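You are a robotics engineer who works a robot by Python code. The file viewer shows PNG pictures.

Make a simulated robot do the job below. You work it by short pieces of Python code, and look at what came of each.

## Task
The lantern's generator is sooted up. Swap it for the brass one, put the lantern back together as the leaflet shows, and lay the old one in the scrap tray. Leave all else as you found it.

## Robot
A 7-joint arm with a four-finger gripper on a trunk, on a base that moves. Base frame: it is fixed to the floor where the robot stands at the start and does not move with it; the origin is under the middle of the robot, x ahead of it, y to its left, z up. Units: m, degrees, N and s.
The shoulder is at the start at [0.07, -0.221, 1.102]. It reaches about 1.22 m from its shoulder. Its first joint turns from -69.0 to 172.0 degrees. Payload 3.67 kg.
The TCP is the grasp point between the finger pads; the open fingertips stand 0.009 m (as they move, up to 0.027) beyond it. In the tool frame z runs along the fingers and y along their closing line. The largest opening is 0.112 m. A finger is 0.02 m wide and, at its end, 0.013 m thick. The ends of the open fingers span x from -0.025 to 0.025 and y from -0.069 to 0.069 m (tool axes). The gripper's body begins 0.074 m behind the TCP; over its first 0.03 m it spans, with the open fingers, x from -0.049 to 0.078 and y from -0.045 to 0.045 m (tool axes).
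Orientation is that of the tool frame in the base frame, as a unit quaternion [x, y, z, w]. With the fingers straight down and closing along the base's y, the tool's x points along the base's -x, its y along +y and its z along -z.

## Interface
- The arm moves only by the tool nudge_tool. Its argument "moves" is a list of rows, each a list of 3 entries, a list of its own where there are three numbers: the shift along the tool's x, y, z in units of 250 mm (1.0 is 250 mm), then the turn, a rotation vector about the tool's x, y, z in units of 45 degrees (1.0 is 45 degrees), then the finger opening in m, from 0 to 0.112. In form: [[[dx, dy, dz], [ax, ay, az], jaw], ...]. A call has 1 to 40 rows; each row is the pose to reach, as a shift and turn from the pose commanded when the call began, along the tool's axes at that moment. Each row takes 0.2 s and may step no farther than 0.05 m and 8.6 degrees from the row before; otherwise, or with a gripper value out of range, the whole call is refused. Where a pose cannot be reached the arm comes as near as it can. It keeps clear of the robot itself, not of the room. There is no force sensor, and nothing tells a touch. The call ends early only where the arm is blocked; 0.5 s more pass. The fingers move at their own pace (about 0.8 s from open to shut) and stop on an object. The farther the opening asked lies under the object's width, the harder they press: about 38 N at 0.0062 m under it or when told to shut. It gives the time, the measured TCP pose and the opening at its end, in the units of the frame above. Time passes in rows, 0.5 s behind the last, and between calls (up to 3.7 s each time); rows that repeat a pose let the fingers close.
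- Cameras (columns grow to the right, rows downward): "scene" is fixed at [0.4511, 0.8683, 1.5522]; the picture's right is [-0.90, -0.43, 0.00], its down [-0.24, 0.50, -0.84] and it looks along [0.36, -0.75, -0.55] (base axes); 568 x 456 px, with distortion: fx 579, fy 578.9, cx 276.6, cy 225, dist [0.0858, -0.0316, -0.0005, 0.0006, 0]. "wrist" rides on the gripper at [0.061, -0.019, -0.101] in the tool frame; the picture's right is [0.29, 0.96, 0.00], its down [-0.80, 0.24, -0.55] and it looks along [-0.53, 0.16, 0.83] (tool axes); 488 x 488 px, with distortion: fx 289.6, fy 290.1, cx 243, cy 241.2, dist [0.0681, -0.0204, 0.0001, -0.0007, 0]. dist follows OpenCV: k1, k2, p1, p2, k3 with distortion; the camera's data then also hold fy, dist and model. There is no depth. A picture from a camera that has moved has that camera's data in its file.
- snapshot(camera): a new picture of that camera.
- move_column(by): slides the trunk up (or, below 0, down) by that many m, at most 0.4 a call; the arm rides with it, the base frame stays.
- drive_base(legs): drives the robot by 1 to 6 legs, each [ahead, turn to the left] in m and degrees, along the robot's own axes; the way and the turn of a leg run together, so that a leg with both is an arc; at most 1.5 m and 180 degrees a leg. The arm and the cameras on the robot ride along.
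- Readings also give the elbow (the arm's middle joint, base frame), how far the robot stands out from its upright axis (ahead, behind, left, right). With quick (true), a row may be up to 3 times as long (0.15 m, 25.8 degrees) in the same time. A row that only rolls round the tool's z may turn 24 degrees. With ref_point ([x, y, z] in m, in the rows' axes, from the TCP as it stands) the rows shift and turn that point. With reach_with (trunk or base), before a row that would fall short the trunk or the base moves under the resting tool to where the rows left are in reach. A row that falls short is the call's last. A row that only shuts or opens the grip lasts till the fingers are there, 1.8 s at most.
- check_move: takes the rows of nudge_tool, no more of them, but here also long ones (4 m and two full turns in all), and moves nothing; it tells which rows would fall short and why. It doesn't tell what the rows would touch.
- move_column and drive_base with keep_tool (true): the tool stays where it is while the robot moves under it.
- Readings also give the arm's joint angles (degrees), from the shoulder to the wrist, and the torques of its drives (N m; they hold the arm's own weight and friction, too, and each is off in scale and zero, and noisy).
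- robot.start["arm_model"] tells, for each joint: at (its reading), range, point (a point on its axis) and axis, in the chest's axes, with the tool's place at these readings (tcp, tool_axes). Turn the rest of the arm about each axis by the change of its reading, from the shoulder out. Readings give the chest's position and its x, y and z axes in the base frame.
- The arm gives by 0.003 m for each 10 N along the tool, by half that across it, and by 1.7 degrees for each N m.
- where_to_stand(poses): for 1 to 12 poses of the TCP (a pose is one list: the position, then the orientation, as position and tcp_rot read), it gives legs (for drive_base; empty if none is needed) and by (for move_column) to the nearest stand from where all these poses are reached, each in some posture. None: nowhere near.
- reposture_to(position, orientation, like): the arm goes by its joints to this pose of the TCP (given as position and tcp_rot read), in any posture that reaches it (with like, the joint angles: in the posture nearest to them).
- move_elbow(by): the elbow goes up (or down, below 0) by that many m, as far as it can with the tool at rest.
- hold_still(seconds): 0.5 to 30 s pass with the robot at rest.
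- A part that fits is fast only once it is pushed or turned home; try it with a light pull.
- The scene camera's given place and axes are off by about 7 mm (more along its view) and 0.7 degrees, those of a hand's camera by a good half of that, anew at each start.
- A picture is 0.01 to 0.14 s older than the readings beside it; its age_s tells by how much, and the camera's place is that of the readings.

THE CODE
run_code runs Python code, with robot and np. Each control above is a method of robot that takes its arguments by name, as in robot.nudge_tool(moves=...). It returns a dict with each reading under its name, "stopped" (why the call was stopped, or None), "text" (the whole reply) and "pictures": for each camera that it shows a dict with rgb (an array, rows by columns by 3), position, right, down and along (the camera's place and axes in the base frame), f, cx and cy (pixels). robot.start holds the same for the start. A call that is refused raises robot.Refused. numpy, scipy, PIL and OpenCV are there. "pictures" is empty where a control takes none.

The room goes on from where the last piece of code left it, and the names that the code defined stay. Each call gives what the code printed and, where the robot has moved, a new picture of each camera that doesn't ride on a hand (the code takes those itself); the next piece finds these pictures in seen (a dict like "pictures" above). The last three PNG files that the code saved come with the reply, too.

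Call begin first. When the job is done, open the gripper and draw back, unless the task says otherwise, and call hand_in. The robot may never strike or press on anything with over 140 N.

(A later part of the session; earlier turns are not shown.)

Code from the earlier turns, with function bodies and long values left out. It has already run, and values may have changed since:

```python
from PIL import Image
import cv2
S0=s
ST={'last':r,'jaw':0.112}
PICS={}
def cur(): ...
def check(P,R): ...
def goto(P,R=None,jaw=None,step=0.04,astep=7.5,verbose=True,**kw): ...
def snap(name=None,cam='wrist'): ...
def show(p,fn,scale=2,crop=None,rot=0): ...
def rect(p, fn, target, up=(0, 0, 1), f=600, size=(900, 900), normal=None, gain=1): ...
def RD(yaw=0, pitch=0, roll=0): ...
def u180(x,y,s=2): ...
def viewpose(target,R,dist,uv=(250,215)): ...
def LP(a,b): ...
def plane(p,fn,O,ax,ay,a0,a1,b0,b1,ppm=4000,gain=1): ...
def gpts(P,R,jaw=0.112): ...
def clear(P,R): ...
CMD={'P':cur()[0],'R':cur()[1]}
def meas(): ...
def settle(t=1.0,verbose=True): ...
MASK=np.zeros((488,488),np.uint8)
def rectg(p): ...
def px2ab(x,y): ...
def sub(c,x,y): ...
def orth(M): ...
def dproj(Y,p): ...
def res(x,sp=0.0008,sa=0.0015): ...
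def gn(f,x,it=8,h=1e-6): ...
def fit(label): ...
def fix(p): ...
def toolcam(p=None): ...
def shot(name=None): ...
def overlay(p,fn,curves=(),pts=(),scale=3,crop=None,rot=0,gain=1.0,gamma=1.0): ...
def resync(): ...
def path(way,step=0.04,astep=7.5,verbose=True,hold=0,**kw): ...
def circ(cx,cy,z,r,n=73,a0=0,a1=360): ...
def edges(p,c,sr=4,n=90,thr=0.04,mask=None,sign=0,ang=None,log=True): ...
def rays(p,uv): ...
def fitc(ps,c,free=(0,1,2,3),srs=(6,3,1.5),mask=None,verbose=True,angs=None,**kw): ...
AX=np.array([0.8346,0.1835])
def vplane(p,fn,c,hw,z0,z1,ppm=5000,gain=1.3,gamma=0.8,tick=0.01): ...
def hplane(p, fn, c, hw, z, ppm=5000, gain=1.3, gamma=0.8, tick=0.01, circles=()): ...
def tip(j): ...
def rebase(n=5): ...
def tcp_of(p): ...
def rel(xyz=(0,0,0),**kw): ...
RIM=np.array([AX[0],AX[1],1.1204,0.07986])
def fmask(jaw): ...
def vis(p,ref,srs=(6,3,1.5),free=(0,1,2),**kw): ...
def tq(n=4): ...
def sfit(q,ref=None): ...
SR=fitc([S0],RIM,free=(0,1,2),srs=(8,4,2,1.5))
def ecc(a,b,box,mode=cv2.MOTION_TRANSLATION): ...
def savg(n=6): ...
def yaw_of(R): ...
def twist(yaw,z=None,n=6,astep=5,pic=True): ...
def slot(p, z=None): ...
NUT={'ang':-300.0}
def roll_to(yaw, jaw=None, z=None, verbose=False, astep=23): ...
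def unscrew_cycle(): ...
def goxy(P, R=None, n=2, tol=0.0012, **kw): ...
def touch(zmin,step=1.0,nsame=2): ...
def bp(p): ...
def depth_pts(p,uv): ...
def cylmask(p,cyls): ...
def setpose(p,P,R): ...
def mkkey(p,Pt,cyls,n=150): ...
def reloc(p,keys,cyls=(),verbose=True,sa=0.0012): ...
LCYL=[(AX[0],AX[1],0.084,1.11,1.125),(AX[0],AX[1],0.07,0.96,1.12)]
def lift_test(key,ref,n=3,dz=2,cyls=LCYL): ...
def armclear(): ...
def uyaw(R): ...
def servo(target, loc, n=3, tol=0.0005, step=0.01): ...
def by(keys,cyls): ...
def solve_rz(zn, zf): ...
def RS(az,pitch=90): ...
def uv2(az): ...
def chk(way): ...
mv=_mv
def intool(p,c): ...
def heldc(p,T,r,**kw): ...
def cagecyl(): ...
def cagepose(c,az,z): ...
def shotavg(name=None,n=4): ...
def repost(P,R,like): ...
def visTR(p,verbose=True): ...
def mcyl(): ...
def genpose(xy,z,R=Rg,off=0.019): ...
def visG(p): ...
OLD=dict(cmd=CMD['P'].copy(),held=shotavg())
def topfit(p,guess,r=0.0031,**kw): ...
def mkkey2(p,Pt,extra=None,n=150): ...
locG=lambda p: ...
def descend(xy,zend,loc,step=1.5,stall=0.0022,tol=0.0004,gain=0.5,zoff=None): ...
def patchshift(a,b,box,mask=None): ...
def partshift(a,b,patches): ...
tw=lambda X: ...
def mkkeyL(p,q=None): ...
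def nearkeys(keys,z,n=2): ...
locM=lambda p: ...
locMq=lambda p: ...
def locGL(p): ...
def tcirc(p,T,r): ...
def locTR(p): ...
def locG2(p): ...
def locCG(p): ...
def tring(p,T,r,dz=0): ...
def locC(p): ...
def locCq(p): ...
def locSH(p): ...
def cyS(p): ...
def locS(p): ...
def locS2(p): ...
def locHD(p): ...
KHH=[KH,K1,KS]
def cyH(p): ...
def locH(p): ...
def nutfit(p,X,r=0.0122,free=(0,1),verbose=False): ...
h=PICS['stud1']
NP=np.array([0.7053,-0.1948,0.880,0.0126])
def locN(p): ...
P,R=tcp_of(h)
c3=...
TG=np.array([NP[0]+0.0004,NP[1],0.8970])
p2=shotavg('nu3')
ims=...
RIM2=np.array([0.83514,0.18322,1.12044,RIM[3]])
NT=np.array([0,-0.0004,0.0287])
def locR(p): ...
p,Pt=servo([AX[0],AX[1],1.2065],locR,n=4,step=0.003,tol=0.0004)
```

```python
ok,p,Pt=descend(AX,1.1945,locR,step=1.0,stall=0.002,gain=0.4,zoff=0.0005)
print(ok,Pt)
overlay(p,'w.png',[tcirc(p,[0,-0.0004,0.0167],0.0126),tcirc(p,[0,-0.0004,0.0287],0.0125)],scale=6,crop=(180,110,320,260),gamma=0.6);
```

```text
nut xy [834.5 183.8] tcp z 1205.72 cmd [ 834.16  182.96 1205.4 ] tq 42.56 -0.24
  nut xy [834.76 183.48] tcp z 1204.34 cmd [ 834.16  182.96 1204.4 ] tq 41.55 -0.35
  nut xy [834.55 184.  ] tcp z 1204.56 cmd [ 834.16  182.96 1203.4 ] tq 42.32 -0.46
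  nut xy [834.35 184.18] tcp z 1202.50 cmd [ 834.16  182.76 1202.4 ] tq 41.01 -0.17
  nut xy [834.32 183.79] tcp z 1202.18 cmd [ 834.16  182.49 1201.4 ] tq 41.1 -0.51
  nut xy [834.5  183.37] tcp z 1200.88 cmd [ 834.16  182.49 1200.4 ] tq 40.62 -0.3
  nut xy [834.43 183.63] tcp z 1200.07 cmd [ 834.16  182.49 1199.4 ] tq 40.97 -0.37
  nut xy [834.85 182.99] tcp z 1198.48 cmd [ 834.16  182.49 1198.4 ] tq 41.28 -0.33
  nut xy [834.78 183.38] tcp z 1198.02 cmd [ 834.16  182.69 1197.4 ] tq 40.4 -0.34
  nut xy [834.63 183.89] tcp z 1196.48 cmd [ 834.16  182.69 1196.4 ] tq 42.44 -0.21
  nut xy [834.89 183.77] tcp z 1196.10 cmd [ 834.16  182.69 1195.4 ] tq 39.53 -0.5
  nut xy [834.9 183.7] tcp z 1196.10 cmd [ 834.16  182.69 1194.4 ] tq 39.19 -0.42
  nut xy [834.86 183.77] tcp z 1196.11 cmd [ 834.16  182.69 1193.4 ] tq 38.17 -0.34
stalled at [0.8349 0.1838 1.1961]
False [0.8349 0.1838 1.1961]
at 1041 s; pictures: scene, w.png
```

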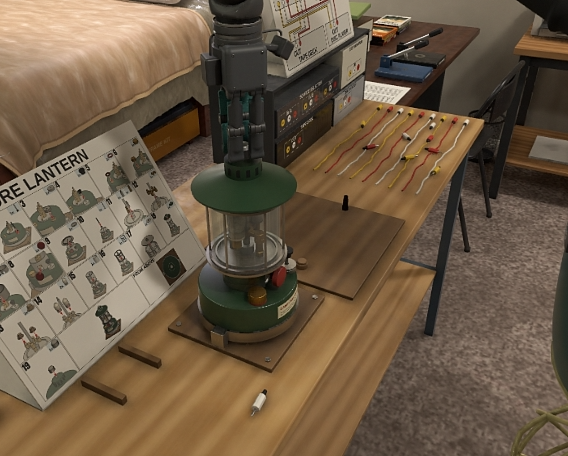

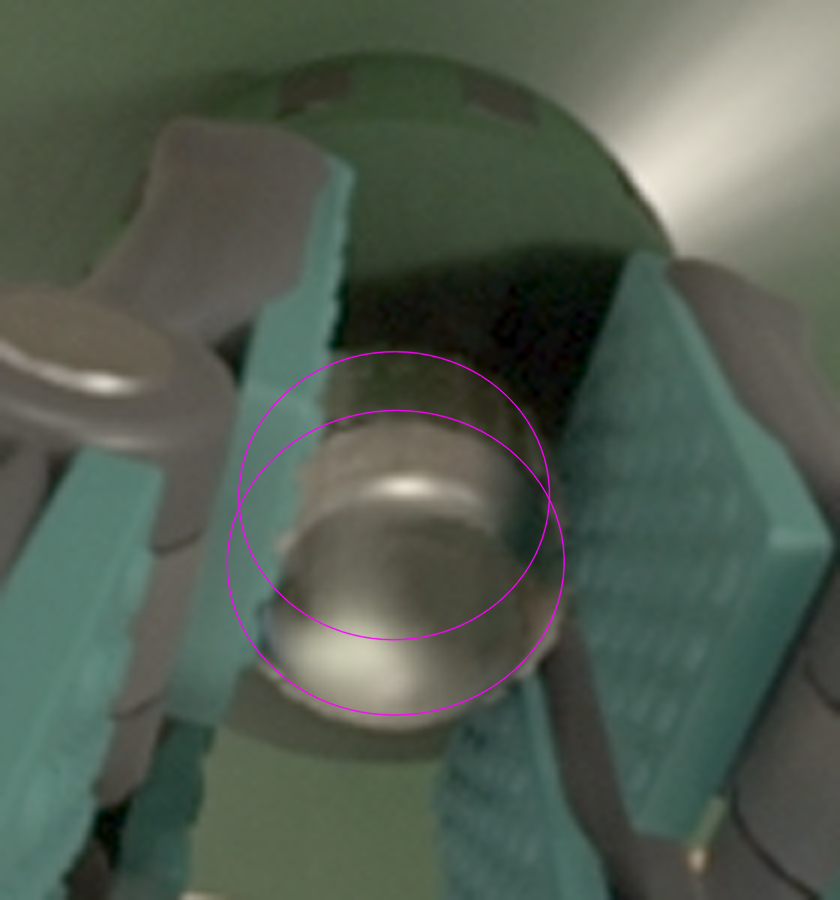

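```python
mv([0.8342,0.1829,1.1942],verbose=False)
NUT['on']=0;print('slot',slot(shot()))
def turn(y,z=None):
    y0=NUT['yaw'];roll_to(y,z=z,astep=20);NUT['on']+=y0-y;settle(0.5,False);p=shot();Pt=locR(p)
    print('on',NUT['on'],'yaw',y,'slot %.1f'%slot(p),'lag %.2f'%((yaw_of(tcp_of(p)[1])-y+180)%360-180),'open',p['jaw'],'J7',ST['last']['joint angles'][6]);return p,Pt
for y,z in [(-55,1.1940),(-155,1.1938),(-255,1.1936)]: p,Pt=turn(y,z)
overlay(p,'w.png',[tcirc(p,[0,-0.0004,0.0167],0.0126),tcirc(p,[0,-0.0004,0.0287],0.0125)],scale=6,crop=(180,110,320,260),gamma=0.6);
```

```text
slot 13.115504158886395
  nut xy [834.91 183.15] tcp z 1195.81 cmd [ 834.2  182.9 1194. ] tq 37.25 -0.29
on 100 yaw -55 slot 12.5 lag -0.08 open 0.0215 J7 -50.8
  nut xy [834.24 183.27] tcp z 1195.53 cmd [ 834.2  182.9 1193.8] tq 34.26 -0.18
on 200 yaw -155 slot 12.4 lag -0.45 open 0.0215 J7 41.6
  nut xy [834.57 183.89] tcp z 1195.18 cmd [ 834.2  182.9 1193.6] tq 32.59 -0.37
on 300 yaw -255 slot 12.7 lag -0.43 open 0.0215 J7 127.0
at 1047 s; pictures: scene, w.png
```

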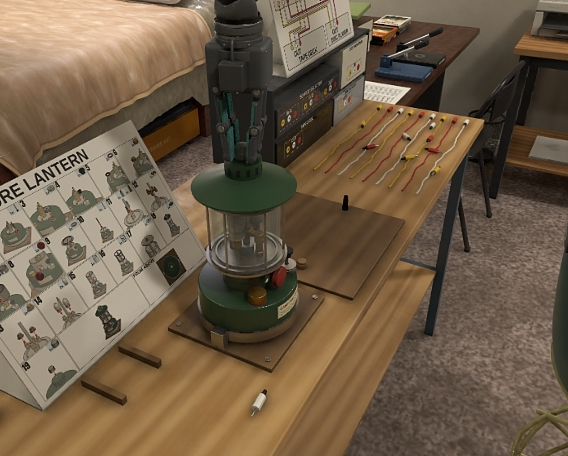

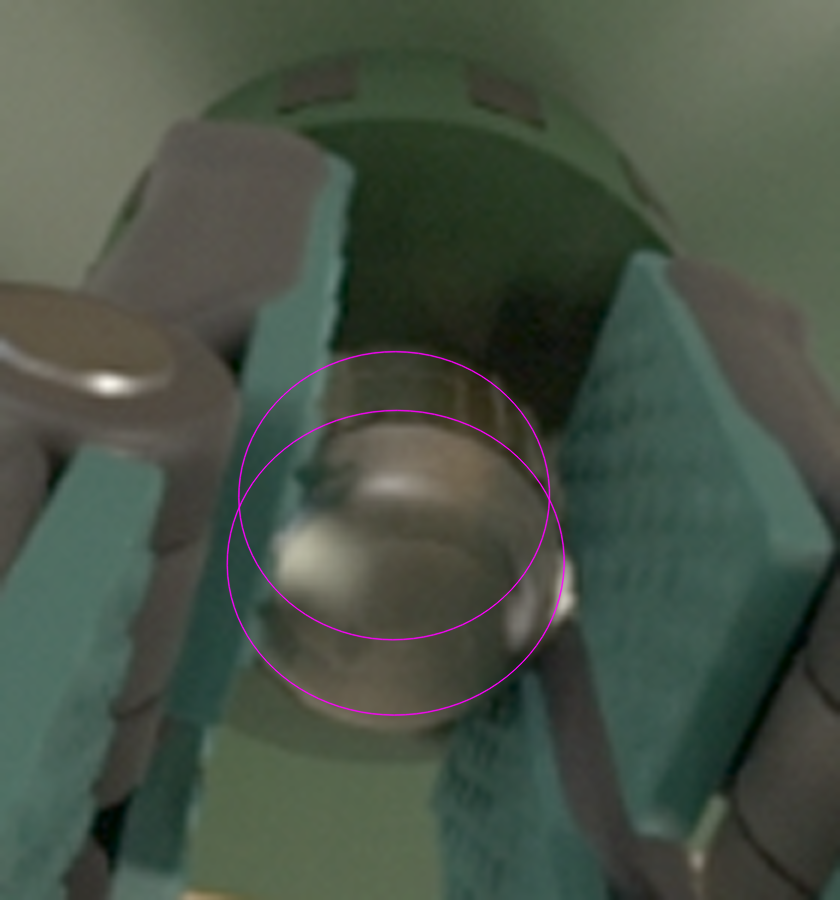

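```python
def regrip(zt):
    mv([CMD['P'][0],CMD['P'][1],zt],verbose=False)
    mv(jaw=0.034,hold=2,verbose=False)
    roll_to(45,z=zt+0.0008)
    p,Pt=servo([AX[0],AX[1],zt+0.0002],locR,n=3,step=0.003,tol=0.0007)
    mv(jaw=0.016,hold=3,verbose=False);settle(0.5,False);p=shot();Pt=locR(p);print('regripped',p['jaw'],ST['last']['joint angles']);return p,Pt
zt=Pt[2]
for k in range(3):
    p,Pt=regrip(zt);z0=Pt[2];zc=CMD['P'][2]
    p,Pt=turn(-105,zc-0.0007)
    p,Pt=turn(-255,zc-0.0012)
    print('stroke dz %.2f'%((Pt[2]-z0)*1000));zt=zt-0.00083
overlay(p,'w.png',[tcirc(p,[0,-0.0004,0.0167],0.0126),tcirc(p,[0,-0.0004,0.0287],0.0125)],scale=6,crop=(180,110,320,260),gamma=0.6);print(zt)
```

```text
nut xy [834.4  183.56] tcp z 1196.28 cmd [ 834.2   182.9  1195.98] tq 42.79 -0.16
  nut xy [834.48 183.42] tcp z 1195.17 cmd [ 834.37  182.85 1195.2 ] tq 41.83 -0.32
  nut xy [834.66 183.59] tcp z 1196.04 cmd [ 834.37  182.85 1195.2 ] tq 41.06 -0.31
regripped 0.0211 [111.9, 31.8, 81.6, 111.2, 108.5, 86.5, -145.9]
  nut xy [834.58 183.3 ] tcp z 1195.59 cmd [ 834.37  182.85 1194.5 ] tq 38.28 -0.4
on 450 yaw -105 slot 12.6 lag 0.01 open 0.0211 J7 -2.0
  nut xy [834.62 183.68] tcp z 1195.03 cmd [ 834.37  182.85 1194.  ] tq 33.79 -0.32
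on 600 yaw -255 slot 12.5 lag -0.50 open 0.0211 J7 129.7
stroke dz -1.01
  nut xy [834.34 183.63] tcp z 1195.19 cmd [ 834.37  182.85 1195.15] tq 42.18 -0.18
  nut xy [834.61 183.51] tcp z 1196.07 cmd [ 834.37  182.85 1195.15] tq 41.4 -0.18
regripped 0.0225 [112.2, 31.8, 81.4, 111.2, 108.7, 86.3, -146.3]
  nut xy [834.58 183.41] tcp z 1195.63 cmd [ 834.37  182.85 1194.45] tq 36.65 -0.23
on 750 yaw -105 slot 13.0 lag -0.32 open 0.022 J7 -1.4
  nut xy [834.61 183.53] tcp z 1195.11 cmd [ 834.37  182.85 1193.95] tq 33.67 -0.44
on 900 yaw -255 slot 12.8 lag -0.48 open 0.022 J7 130.4
stroke dz -0.96
  nut xy [834.37 183.47] tcp z 1194.20 cmd [ 834.37  182.85 1194.32] tq 41.48 -0.44
  nut xy [834.4  183.58] tcp z 1194.11 cmd [ 834.37  182.85 1194.32] tq 43.5 -0.25
regripped 0.0217 [112.0, 31.8, 81.6, 111.3, 108.5, 86.4, -146.0]
  nut xy [834.61 183.49] tcp z 1193.60 cmd [ 834.37  182.85 1193.62] tq 37.92 -0.5
on 1050 yaw -105 slot 12.9 lag 0.07 open 0.0217 J7 -1.6
  nut xy [834.52 183.71] tcp z 1193.10 cmd [ 834.37  182.85 1193.12] tq 34.23 -0.31
on 1200 yaw -255 slot 12.8 lag -0.04 open 0.0217 J7 131.5
stroke dz -1.01
1.1926850140976804
at 1084 s; pictures: scene, w.png
```

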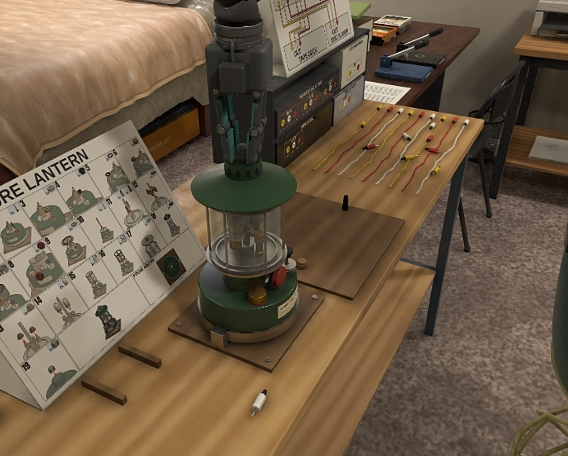

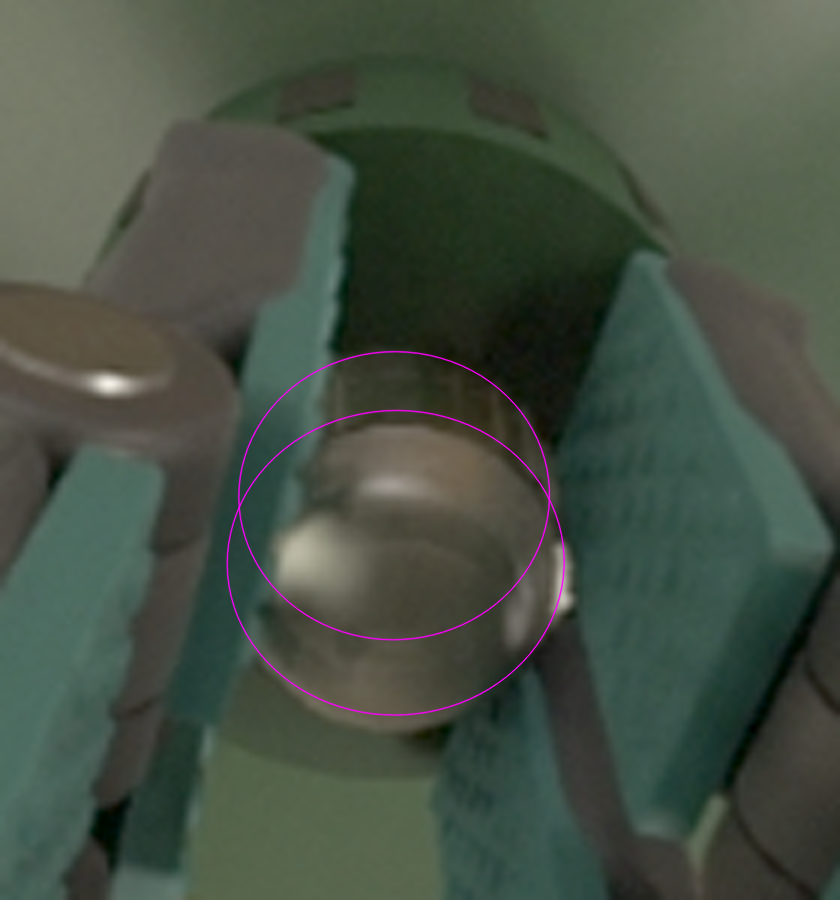

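```python
p,Pt=regrip(zt);zc=CMD['P'][2];s0=slot(p);print('slot0',s0)
p,Pt=turn(-35,zc-0.0003)
def stepturn(d,dz=0):
    y=NUT['yaw']-d;roll_to(y,z=CMD['P'][2]-dz,astep=10);NUT['on']+=d;t=tq(6);p=shot();Pt=locR(p);s=slot(p)
    lag=(yaw_of(tcp_of(p)[1])-y+180)%360-180
    print('on',NUT['on'],'yaw',y,'slot %.1f'%s,'lag %.2f'%lag,'tq7 %.2f'%t[6],'open',p['jaw']);return p,s,lag
for i in range(11):
    p,s,lag=stepturn(20,0.00006)
    if abs((s-12.8+15)%30-15)>2.5 or lag>1.2: break
overlay(p,'w.png',[],scale=6,crop=(180,110,320,260),gamma=0.6);
```

```text
nut xy [834.55 184.07] tcp z 1193.45 cmd [ 834.37  182.85 1193.49] tq 41.82 -0.22
  nut xy [834.78 183.69] tcp z 1193.30 cmd [ 834.37  182.85 1193.49] tq 42.65 -0.24
regripped 0.0217 [111.1, 31.8, 82.3, 111.1, 108.1, 87.1, -145.8]
slot0 13.21122354197052
  nut xy [834.6  183.45] tcp z 1193.09 cmd [ 834.37  182.85 1193.19] tq 42.15 -0.44
on 1280 yaw -35 slot 12.2 lag -0.12 open 0.0217 J7 -67.8
  nut xy [834.71 183.43] tcp z 1193.12 cmd [ 834.37  182.85 1193.13] tq 39.86 -0.12
on 1300 yaw -55 slot 12.2 lag -0.04 tq7 -0.21 open 0.0217
  nut xy [834.62 183.35] tcp z 1192.97 cmd [ 834.37  182.85 1193.07] tq 39.73 -0.38
on 1320 yaw -75 slot 13.3 lag 0.21 tq7 -0.35 open 0.0217
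  nut xy [834.48 183.4 ] tcp z 1192.86 cmd [ 834.37  182.85 1193.01] tq 39.53 -0.44
on 1340 yaw -95 slot 12.7 lag -0.16 tq7 -0.36 open 0.0217
  nut xy [834.61 183.39] tcp z 1192.84 cmd [ 834.37  182.85 1192.95] tq 39.16 -0.38
on 1360 yaw -115 slot 12.4 lag 0.42 tq7 -0.30 open 0.0217
  nut xy [834.47 183.5 ] tcp z 1192.70 cmd [ 834.37  182.85 1192.89] tq 39.98 -0.5
on 1380 yaw -135 slot 13.7 lag -0.08 tq7 -0.47 open 0.0217
  nut xy [834.27 183.35] tcp z 1192.76 cmd [ 834.37  182.85 1192.83] tq 38.89 -0.3
on 1400 yaw -155 slot 12.6 lag 0.05 tq7 -0.29 open 0.0217
  nut xy [834.32 183.51] tcp z 1192.75 cmd [ 834.37  182.85 1192.77] tq 35.76 -0.34
on 1420 yaw -175 slot 12.7 lag -0.08 tq7 -0.29 open 0.0217
  nut xy [834.35 183.62] tcp z 1192.85 cmd [ 834.37  182.85 1192.71] tq 37.01 -0.1
on 1440 yaw -195 slot 12.4 lag 0.17 tq7 -0.22 open 0.0211
  nut xy [834.38 183.59] tcp z 1192.68 cmd [ 834.37  182.85 1192.65] tq 36.77 -0.37
on 1460 yaw -215 slot 11.8 lag 0.35 tq7 -0.27 open 0.0211
  nut xy [834.53 183.8 ] tcp z 1192.57 cmd [ 834.37  182.85 1192.59] tq 34.29 -0.32
on 1480 yaw -235 slot 9.1 lag -0.20 tq7 -0.28 open 0.0217
at 1131 s; pictures: scene, w.png
```

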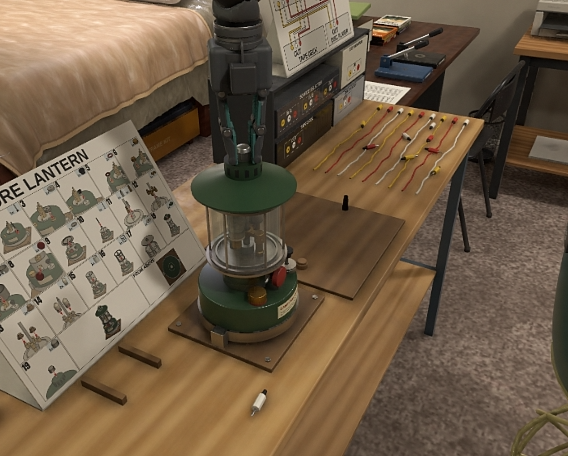

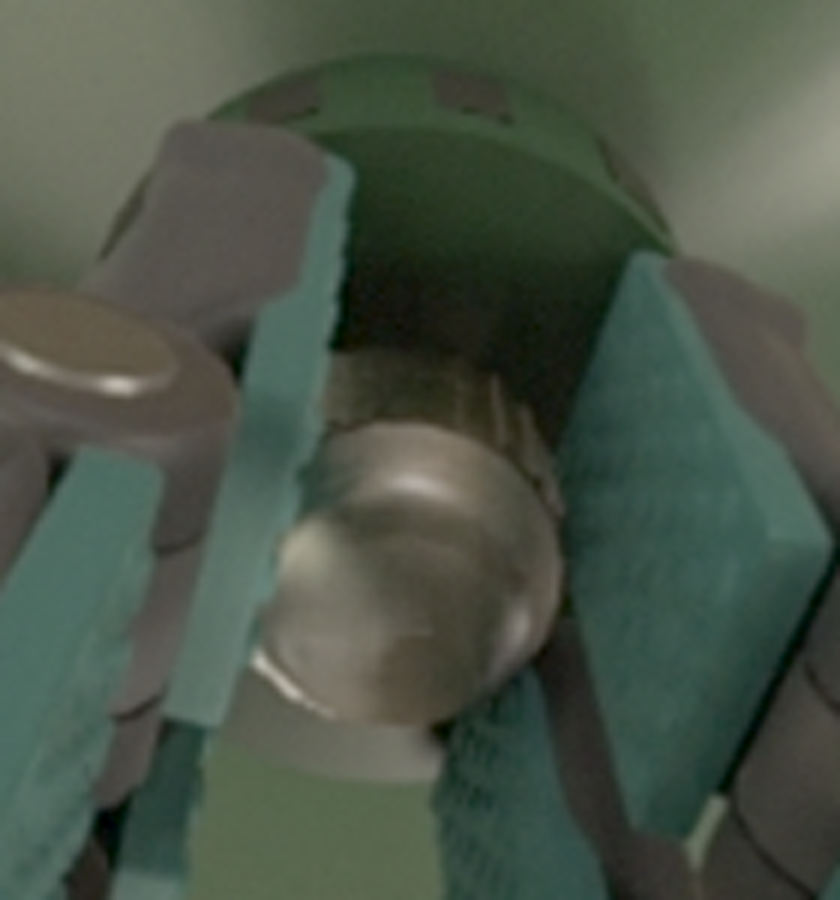

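```python
for i in range(2):
    p,s,lag=stepturn(10)
s_=savg(4);print('hood z',sfit(s_,SR))
```

```text
nut xy [834.45 183.85] tcp z 1192.68 cmd [ 834.37  182.85 1192.59] tq 36.48 -0.15
on 1490 yaw -245 slot 4.7 lag 0.20 tq7 -0.26 open 0.0217
  nut xy [834.51 183.76] tcp z 1192.55 cmd [ 834.37  182.85 1192.59] tq 33.74 -0.29
on 1500 yaw -255 slot 29.9 lag -0.07 tq7 -0.30 open 0.0217
hood z 1126.3800553175165
at 1138 s; pictures: scene
```

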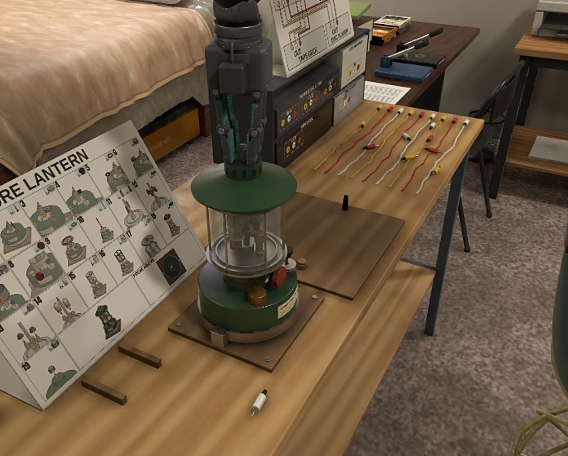

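```python
mv(jaw=0.036,hold=3,verbose=False);settle(0.5,False)
mv([CMD['P'][0],CMD['P'][1],1.24],step=0.012,verbose=False)
roll_to(-90);mv([0.835,0.182,1.225],jaw=0.112,hold=2);settle(0.5,False)
p=shotavg('nu4');q=reloc(p,KHH,LCYL);o=reloc(PICS['t1'],KHH,LCYL)
for x in (q,o): fitc([x],RIM,free=(0,1,2),srs=(3,1.5),mask=MASK);fitc([x],[AX[0],AX[1],1.1756,0.0126],free=(0,1),srs=(2,1.2),thr=0.008)
ims=[overlay(x,None,[circ(AX[0],AX[1],1.1756,0.0126),circ(AX[0],AX[1],1.1636,0.028)],scale=7,crop=(185,100,305,225),gamma=0.7) for x in (q,o)]
Image.fromarray(np.hstack(ims)).save('w.png')
s_=savg(4);print('hood z',sfit(s_,SR))
a=cv2.resize(s_['rgb'][130:380,160:340],None,fx=4,fy=4,interpolation=cv2.INTER_CUBIC);b=cv2.resize(S0['rgb'][130:380,160:340],None,fx=4,fy=4,interpolation=cv2.INTER_CUBIC)
Image.fromarray(np.hstack([a,b]).astype(np.uint8)).save('w2.png')
```

```text
cmd [0.835 0.182 1.225] err mm [ 1.   0.2 -1. ] deg [-0.08  0.08 -0.  ] open 0.1121 J6,7 [79.2, -16.1] tq [40.3, -1.42, 17.6, -7.27, 0.42, 0.48, -0.55]
  reloc n 166 med 0.07 tcp [ 836.19  182.46 1223.83] sd [0.19 0.11 0.11] cmd [ 835.  182. 1225.] tilt [-0.06  0.09  0.21]
  reloc n 168 med 0.08 tcp [ 833.4   183.02 1225.79] sd [0.2  0.1  0.11] cmd [ 835.  182. 1225.] tilt [ 0.13 -0.13  0.12]
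circle [ 835.21  183.04 1120.25   79.86] n [71] med px 0.08
circle [ 834.93  182.91 1175.6    12.6 ] n [77] med px 0.31
circle [ 834.86  183.52 1120.61   79.86] n [77] med px 0.09
circle [ 835.23  182.84 1175.6    12.6 ] n [78] med px 0.36
hood z 1126.3829219030488
at 1144 s; pictures: scene, w.png, w2.png
```

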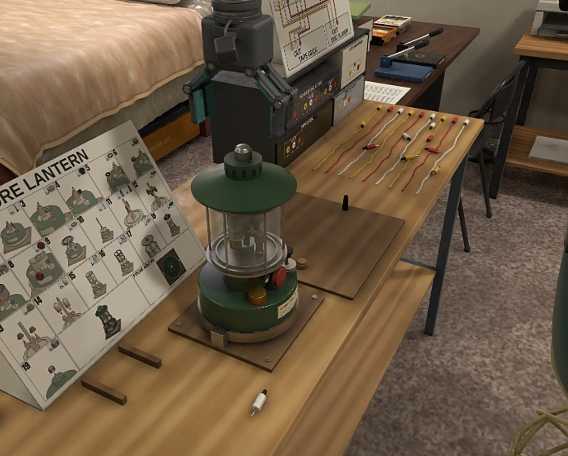

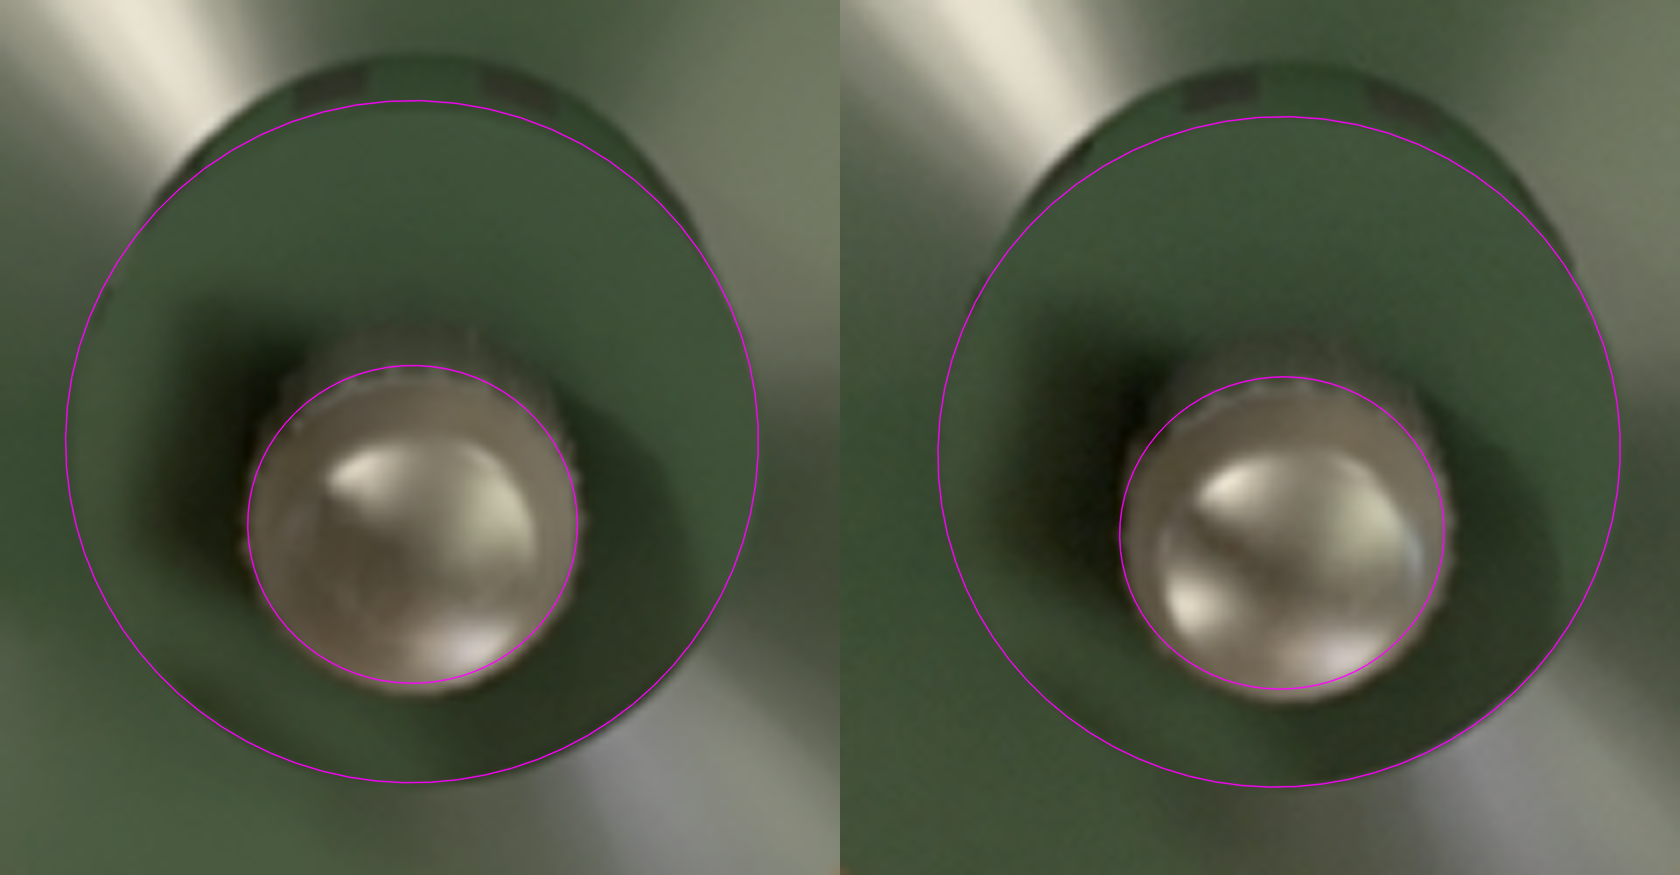

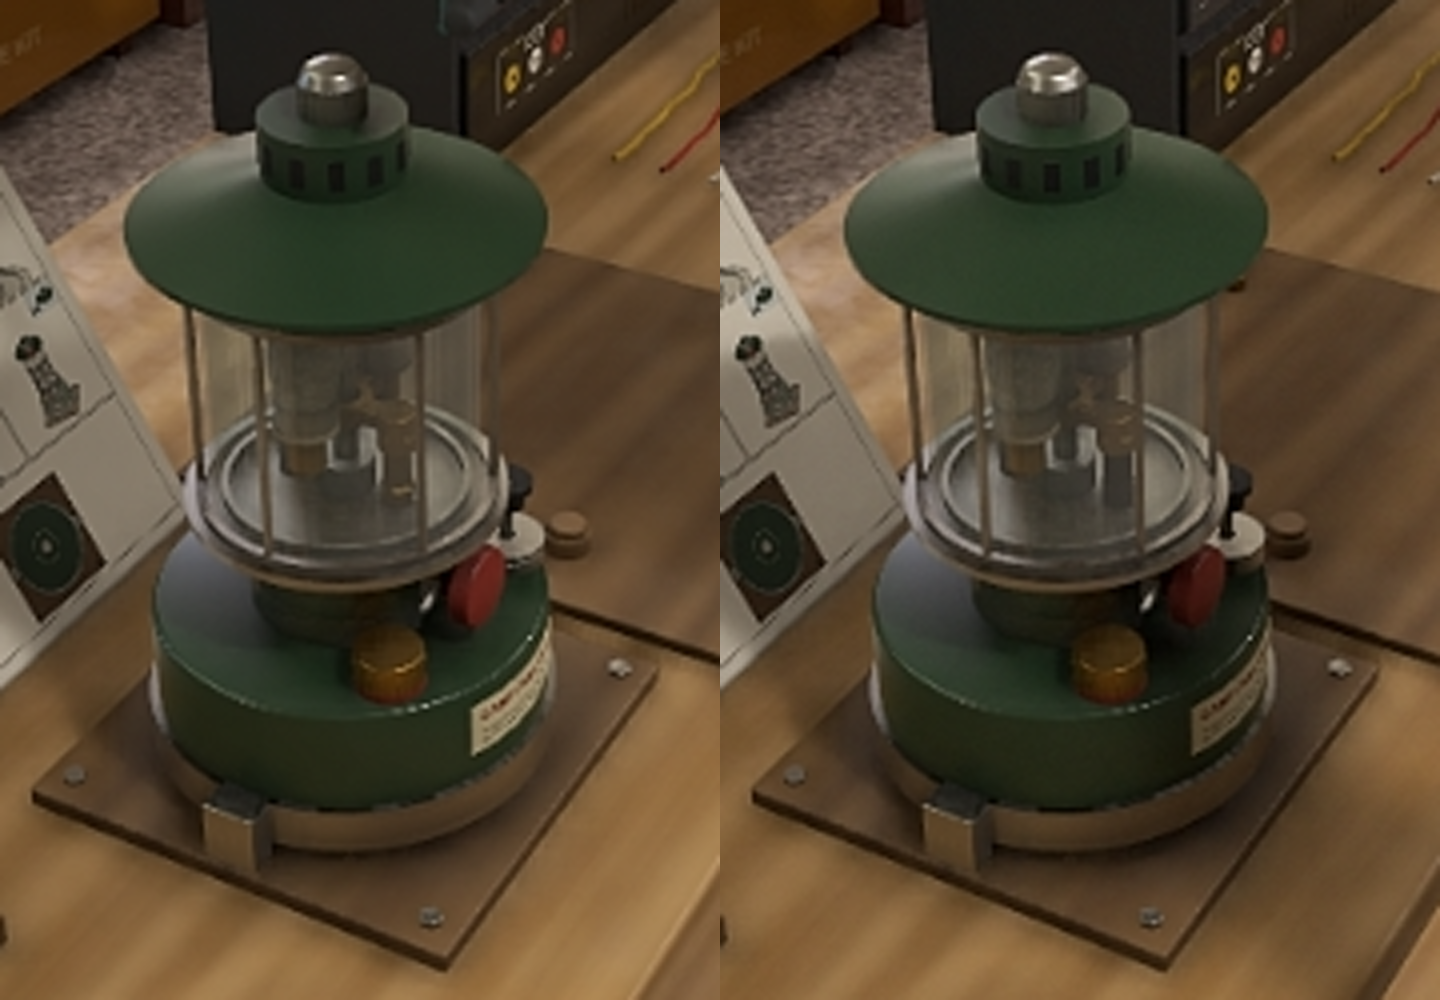

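```python
mv([0.835,0.182,1.30],step=0.03,verbose=False)
w=[([0.93,0.42,1.30],RD(-20,10)),([1.0,0.50,1.27],RD(20,20))]
chk(w)
```

```text
every row is in reach
at 1145 s; pictures: scene
```

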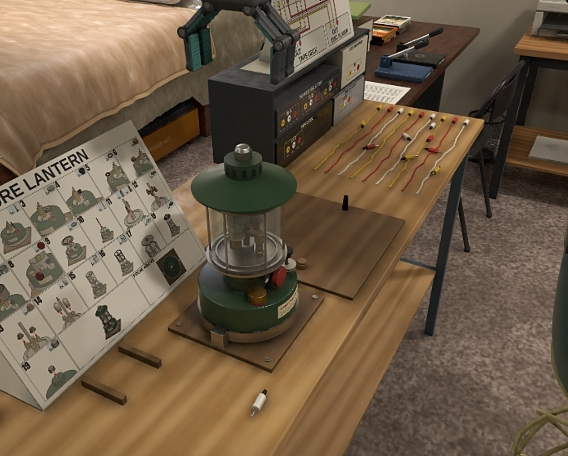

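```python
mv(*w[0]);settle(0.5,False);pa=shotavg('tr1');armclear()
mv(*w[1]);settle(0.5,False);pb=shotavg('tr2');armclear();print(ST['last']['joint angles'])
overlay(pa,'w.png',[],scale=2,gamma=0.8);overlay(pb,'w2.png',[],scale=2,gamma=0.8)
```

```text
cmd [0.93 0.42 1.3 ] err mm [0.9 0.5 1.2] deg [ 0.09 -0.15  0.12] open 0.1121 J6,7 [89.9, -85.4] tq [47.31, 7.57, 17.01, -9.21, 0.13, 0.43, -0.4]
elbow [ 0.7352 -0.0193  1.5076] forearm axis to lantern 0.337
cmd [1.   0.5  1.27] err mm [-0.5  1.2 -0.8] deg [-0.13 -0.02 -0.03] open 0.1121 J6,7 [78.4, -126.2] tq [48.78, 8.72, 16.92, -7.31, -0.33, -0.26, -0.28]
elbow [0.749  0.0283 1.4595] forearm axis to lantern 0.290
[112.6, -3.2, 82.6, 69.0, 98.0, 78.3, -126.1]
at 1151 s; pictures: scene, w.png, w2.png
```

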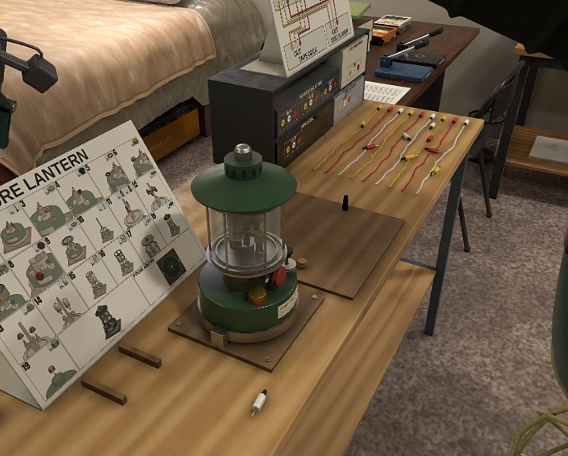

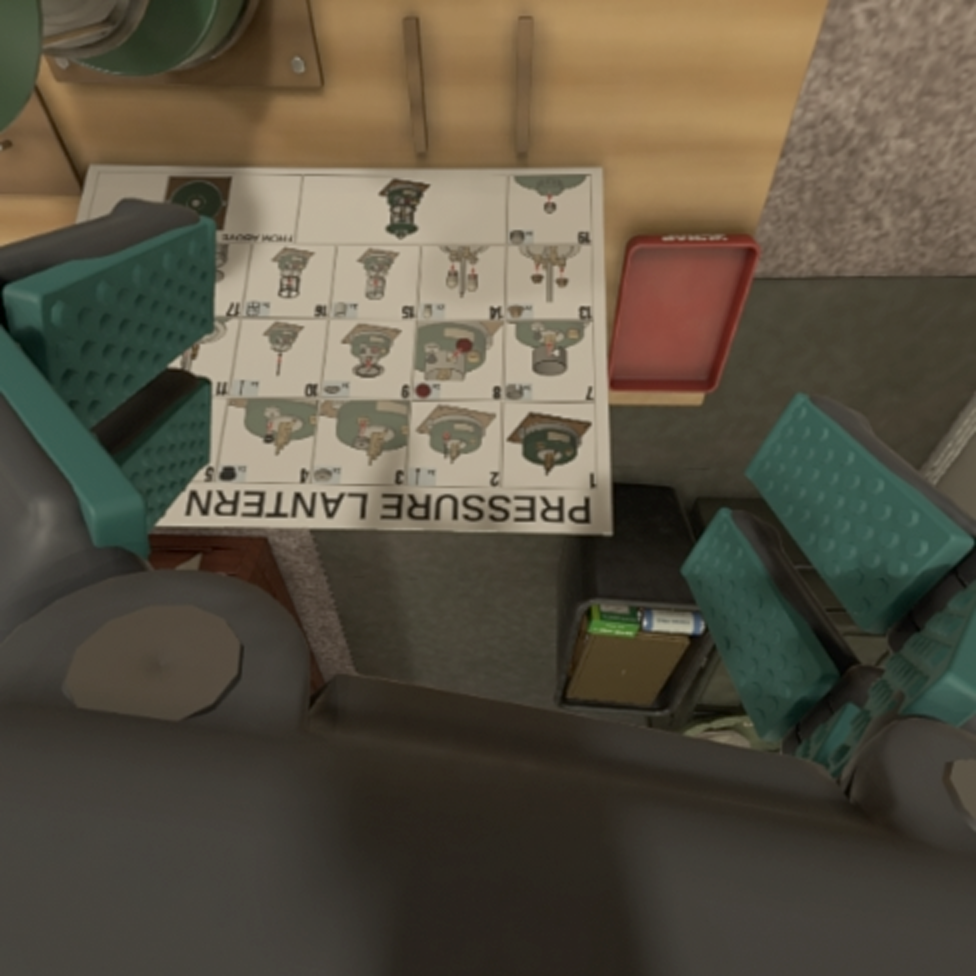

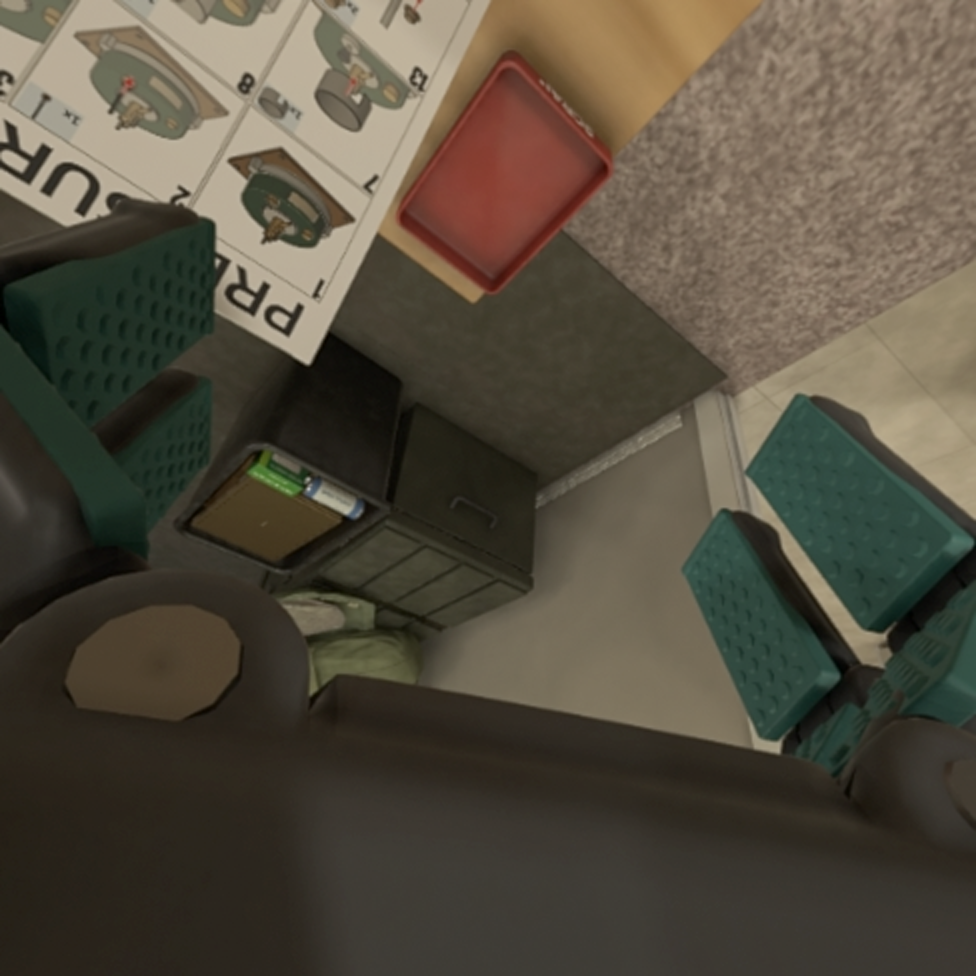

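```python
def tri2(ps,uvs):
    A=np.zeros((3,3));b=np.zeros(3);L=[]
    for p,uv in zip(ps,uvs):
        d=rays(p,np.array([uv],float))[0];d/=np.linalg.norm(d);M=np.eye(3)-np.outer(d,d);A+=M;b+=M@p['position'];L.append((M,p['position']))
    X=np.linalg.solve(A,b);return X,max(np.linalg.norm(M@(X-o)) for M,o in L)
h2=lambda u:(np.array(u)+0.5)/2-0.5
for n,ua,ub in [('front right',(627,238),(512,47)),('front left',(760,236),(616,166)),('back left',(716,394),(492,295)),('back right',(605,391),(394,214)),('leaflet top left',(612,536),(309,365)),('table corner',(703,405),(474,303))]:
    X,e=tri2([pa,pb],[h2(ua),h2(ub)]);print(n,(X*1000).round(1),round(e*1000,1))
def onz(p,uv,z):
    d=rays(p,np.array([uv],float))[0];return p['position']+d*(z-p['position'][2])/d[2]
print('leaflet foot',onz(pa,h2((603,168)),0.86),onz(pa,h2((91,166)),0.86),'table left edge',onz(pa,h2((826,5)),0.86))
a=hplane(pa,None,[1.12,0.56],0.12,0.885,ppm=3500,tick=0.02);b=hplane(pb,None,[1.12,0.56],0.12,0.885,ppm=3500,tick=0.02)
Image.fromarray(np.hstack([a,b])).save('w7.png')
print(ST['last']['text'])
```

```text
front right [1052.8  512.   888.9] 1.3
front left [1074.5  632.   851.2] 0.0
back left [1172.9  591.8  946.9] 1.2
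back right [1165.7  496.4  944.6] 1.1
leaflet top left [1133.1  477.2 1146.7] 0.6
table corner [1222.2  600.9  896.2] 0.8
leaflet foot [1.0077 0.4905 0.86  ] [0.9852 0.0668 0.86  ] table left edge [0.92   0.6323 0.86  ]
clock: 1150.7
position: [0.9992, 0.501, 1.2695]
tcp_rot: [-0.169, 0.97, 0.029, 0.171]
opening: 0.1121
joint angles: [112.6, -3.2, 82.6, 69.0, 98.0, 78.3, -126.1]
joint torques: [49.54, 9.37, 17.93, -6.74, -0.11, 0.15, -0.44]
elbow: [0.749, 0.0283, 1.4595]
trunk travel left (down, up): [-0.715, 0.125]
robot x, y, heading: [0.1974, 0.1679, 1.5]
stands out: [0.858, 0.28, 0.386, 0.3]
chest position: [0.197, 0.1697, 1.2672]
chest axes: [[0.9997, 0.0254, -0.0002], [-0.0254, 0.9997, 0.0001], [0.0002, -0.0001, 1.0]]
at 1151 s; pictures: w7.png
```

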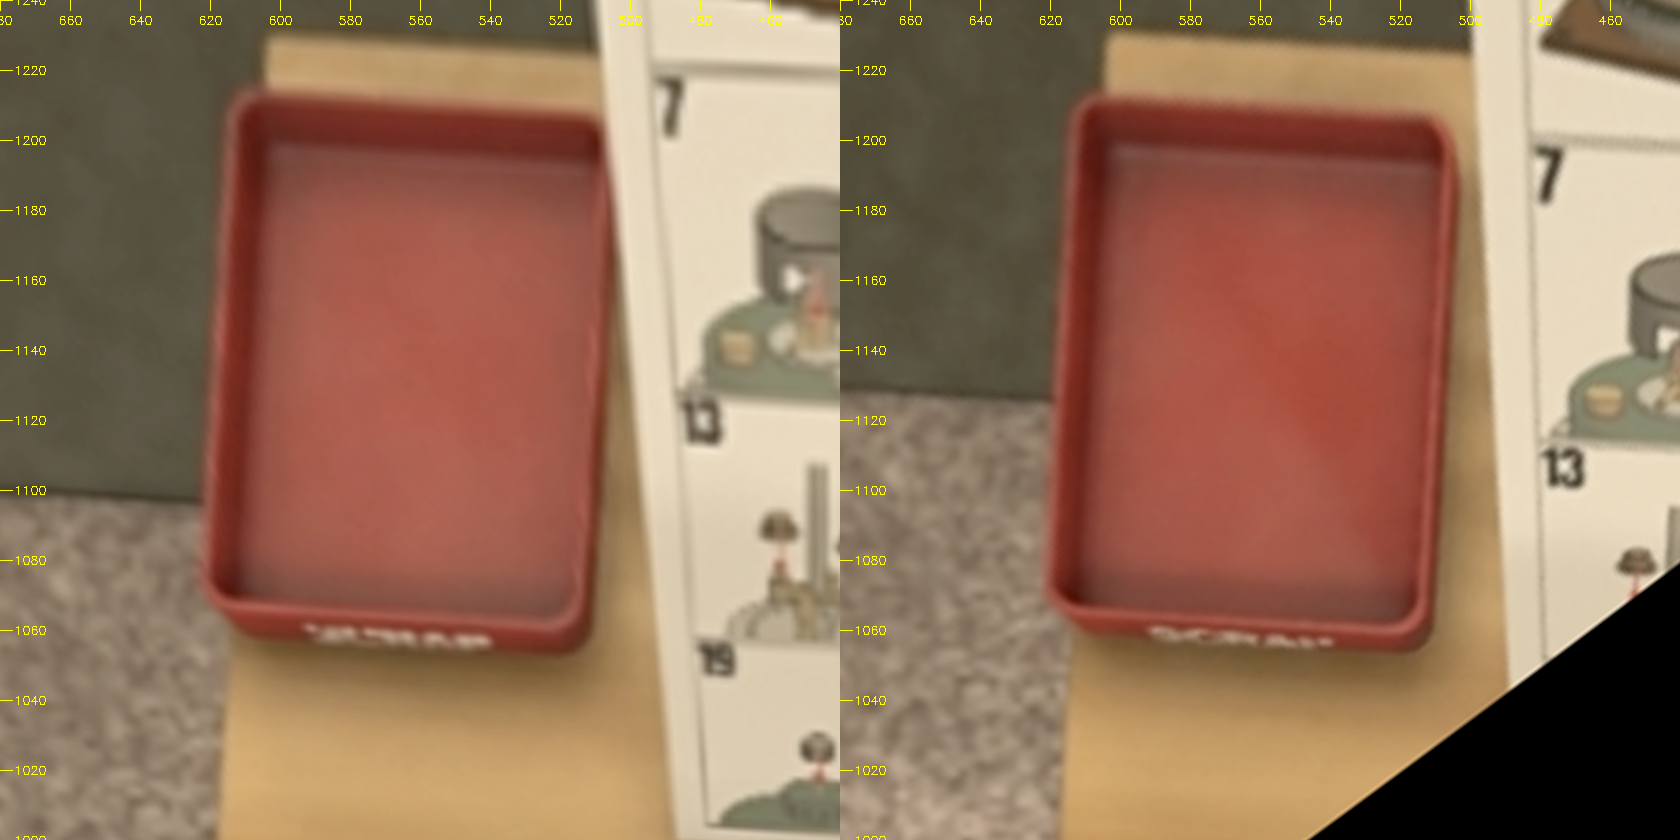

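```python
print({k:(v if not isinstance(v,dict) else 'pic') for k,v in OLD.items()})
Rg=RD(-3.6,12)
mv([0.93,0.40,1.30],Rg,jaw=0.034,step=0.04,verbose=False)
mv([0.80,-0.05,1.29],step=0.04,verbose=False);armclear()
mv([0.776,-0.2114,1.05],step=0.04,verbose=False);armclear()
mv([0.776,-0.2114,0.955],step=0.02);settle(0.5);print(ST['last']['joint angles'])
p=shotavg('og1')
overlay(p,'w.png',[circ(0.80,-0.212,0.868,0.0075),circ(0.80,-0.212,0.903,0.004)],scale=4,crop=(130,110,370,330),gamma=0.7);
```

```text
{'cmd': array([ 0.776 , -0.2114,  0.905 ]), 'held': 'pic', 'open': 'pic', 'up': 'pic'}
elbow [ 0.5345 -0.4657  1.4318] forearm axis to lantern 0.409
elbow [ 0.3991 -0.555   1.2949] forearm axis to lantern 0.367
cmd [ 0.776  -0.2114  0.955 ] err mm [ 2.3 -0.1 -1.2] deg [ 0.05  0.28 -0.08] open 0.0346 J6,7 [70.5, -121.9] tq [22.85, -8.68, 17.83, 1.39, 0.05, 0.2, -0.1]
   settled err [ 2.1 -0.1 -0.8] [0.03 0.17 0.03] open 0.0346
[107.1, 79.2, 58.8, 129.4, 73.0, 70.5, -122.0]
at 1159 s; pictures: scene, w.png
```

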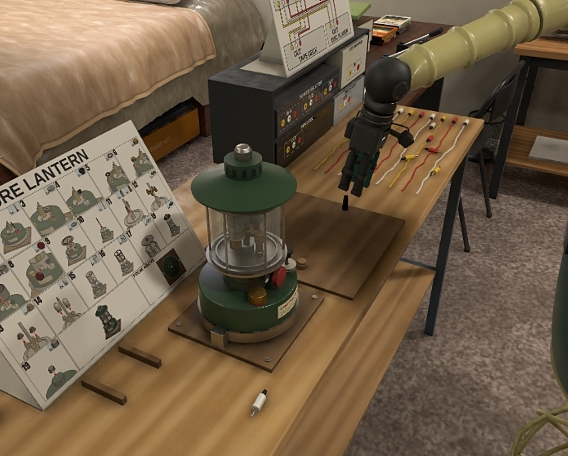

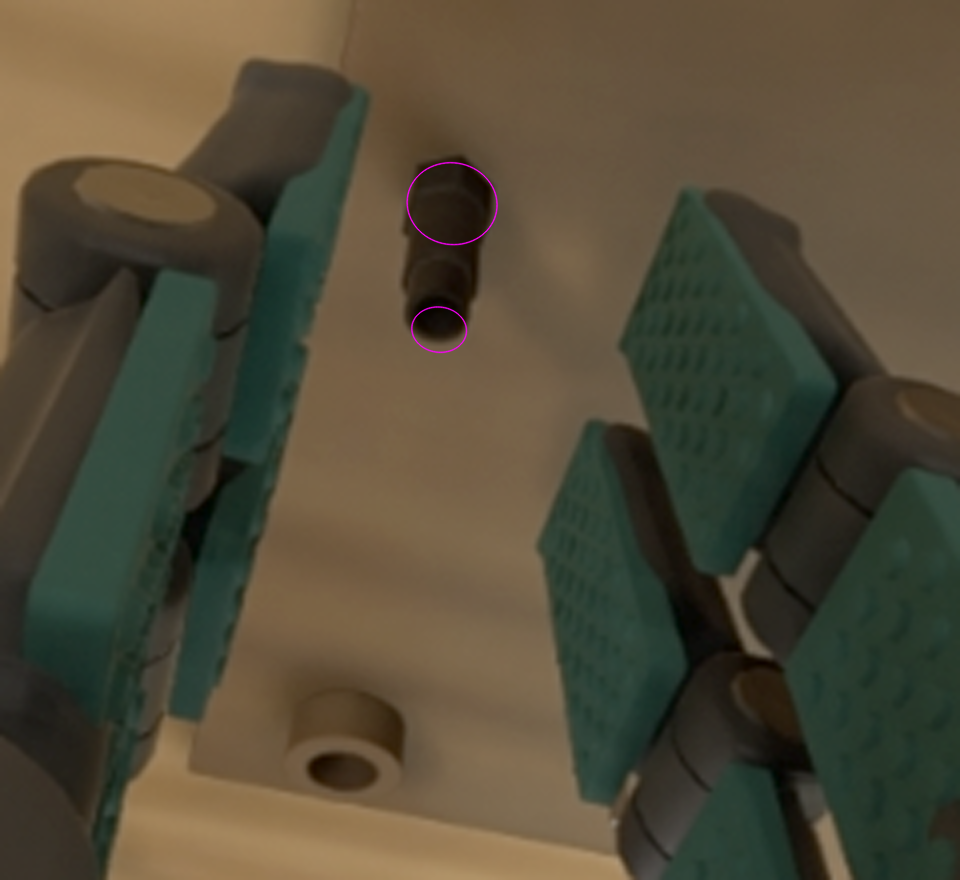

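```python
mv([0.7755,-0.2116,0.925],step=0.01,verbose=False)
mv([0.7755,-0.2116,0.9055],step=0.005);settle(0.5)
p=shotavg('og2')
ims=[overlay(x,None,[],scale=4,crop=(160,130,320,330),gamma=0.6) for x in (p,OLD['open'],OLD['held'])]
Image.fromarray(np.hstack(ims)).save('w.png');print(OLD['open']['jaw'],OLD['held']['jaw'])
```

```text
cmd [ 0.7755 -0.2116  0.9055] err mm [ 1.4 -1.2 -0.6] deg [-0.08  0.17  0.02] open 0.0346 J6,7 [65.6, -119.8] tq [22.14, -6.93, 17.13, 3.25, 0.2, -0.11, -0.17]
   settled err [ 1.2 -1.  -0.2] [0.03 0.17 0.03] open 0.0346
0.0334 0.0117
at 1162 s; pictures: scene, w.png
```

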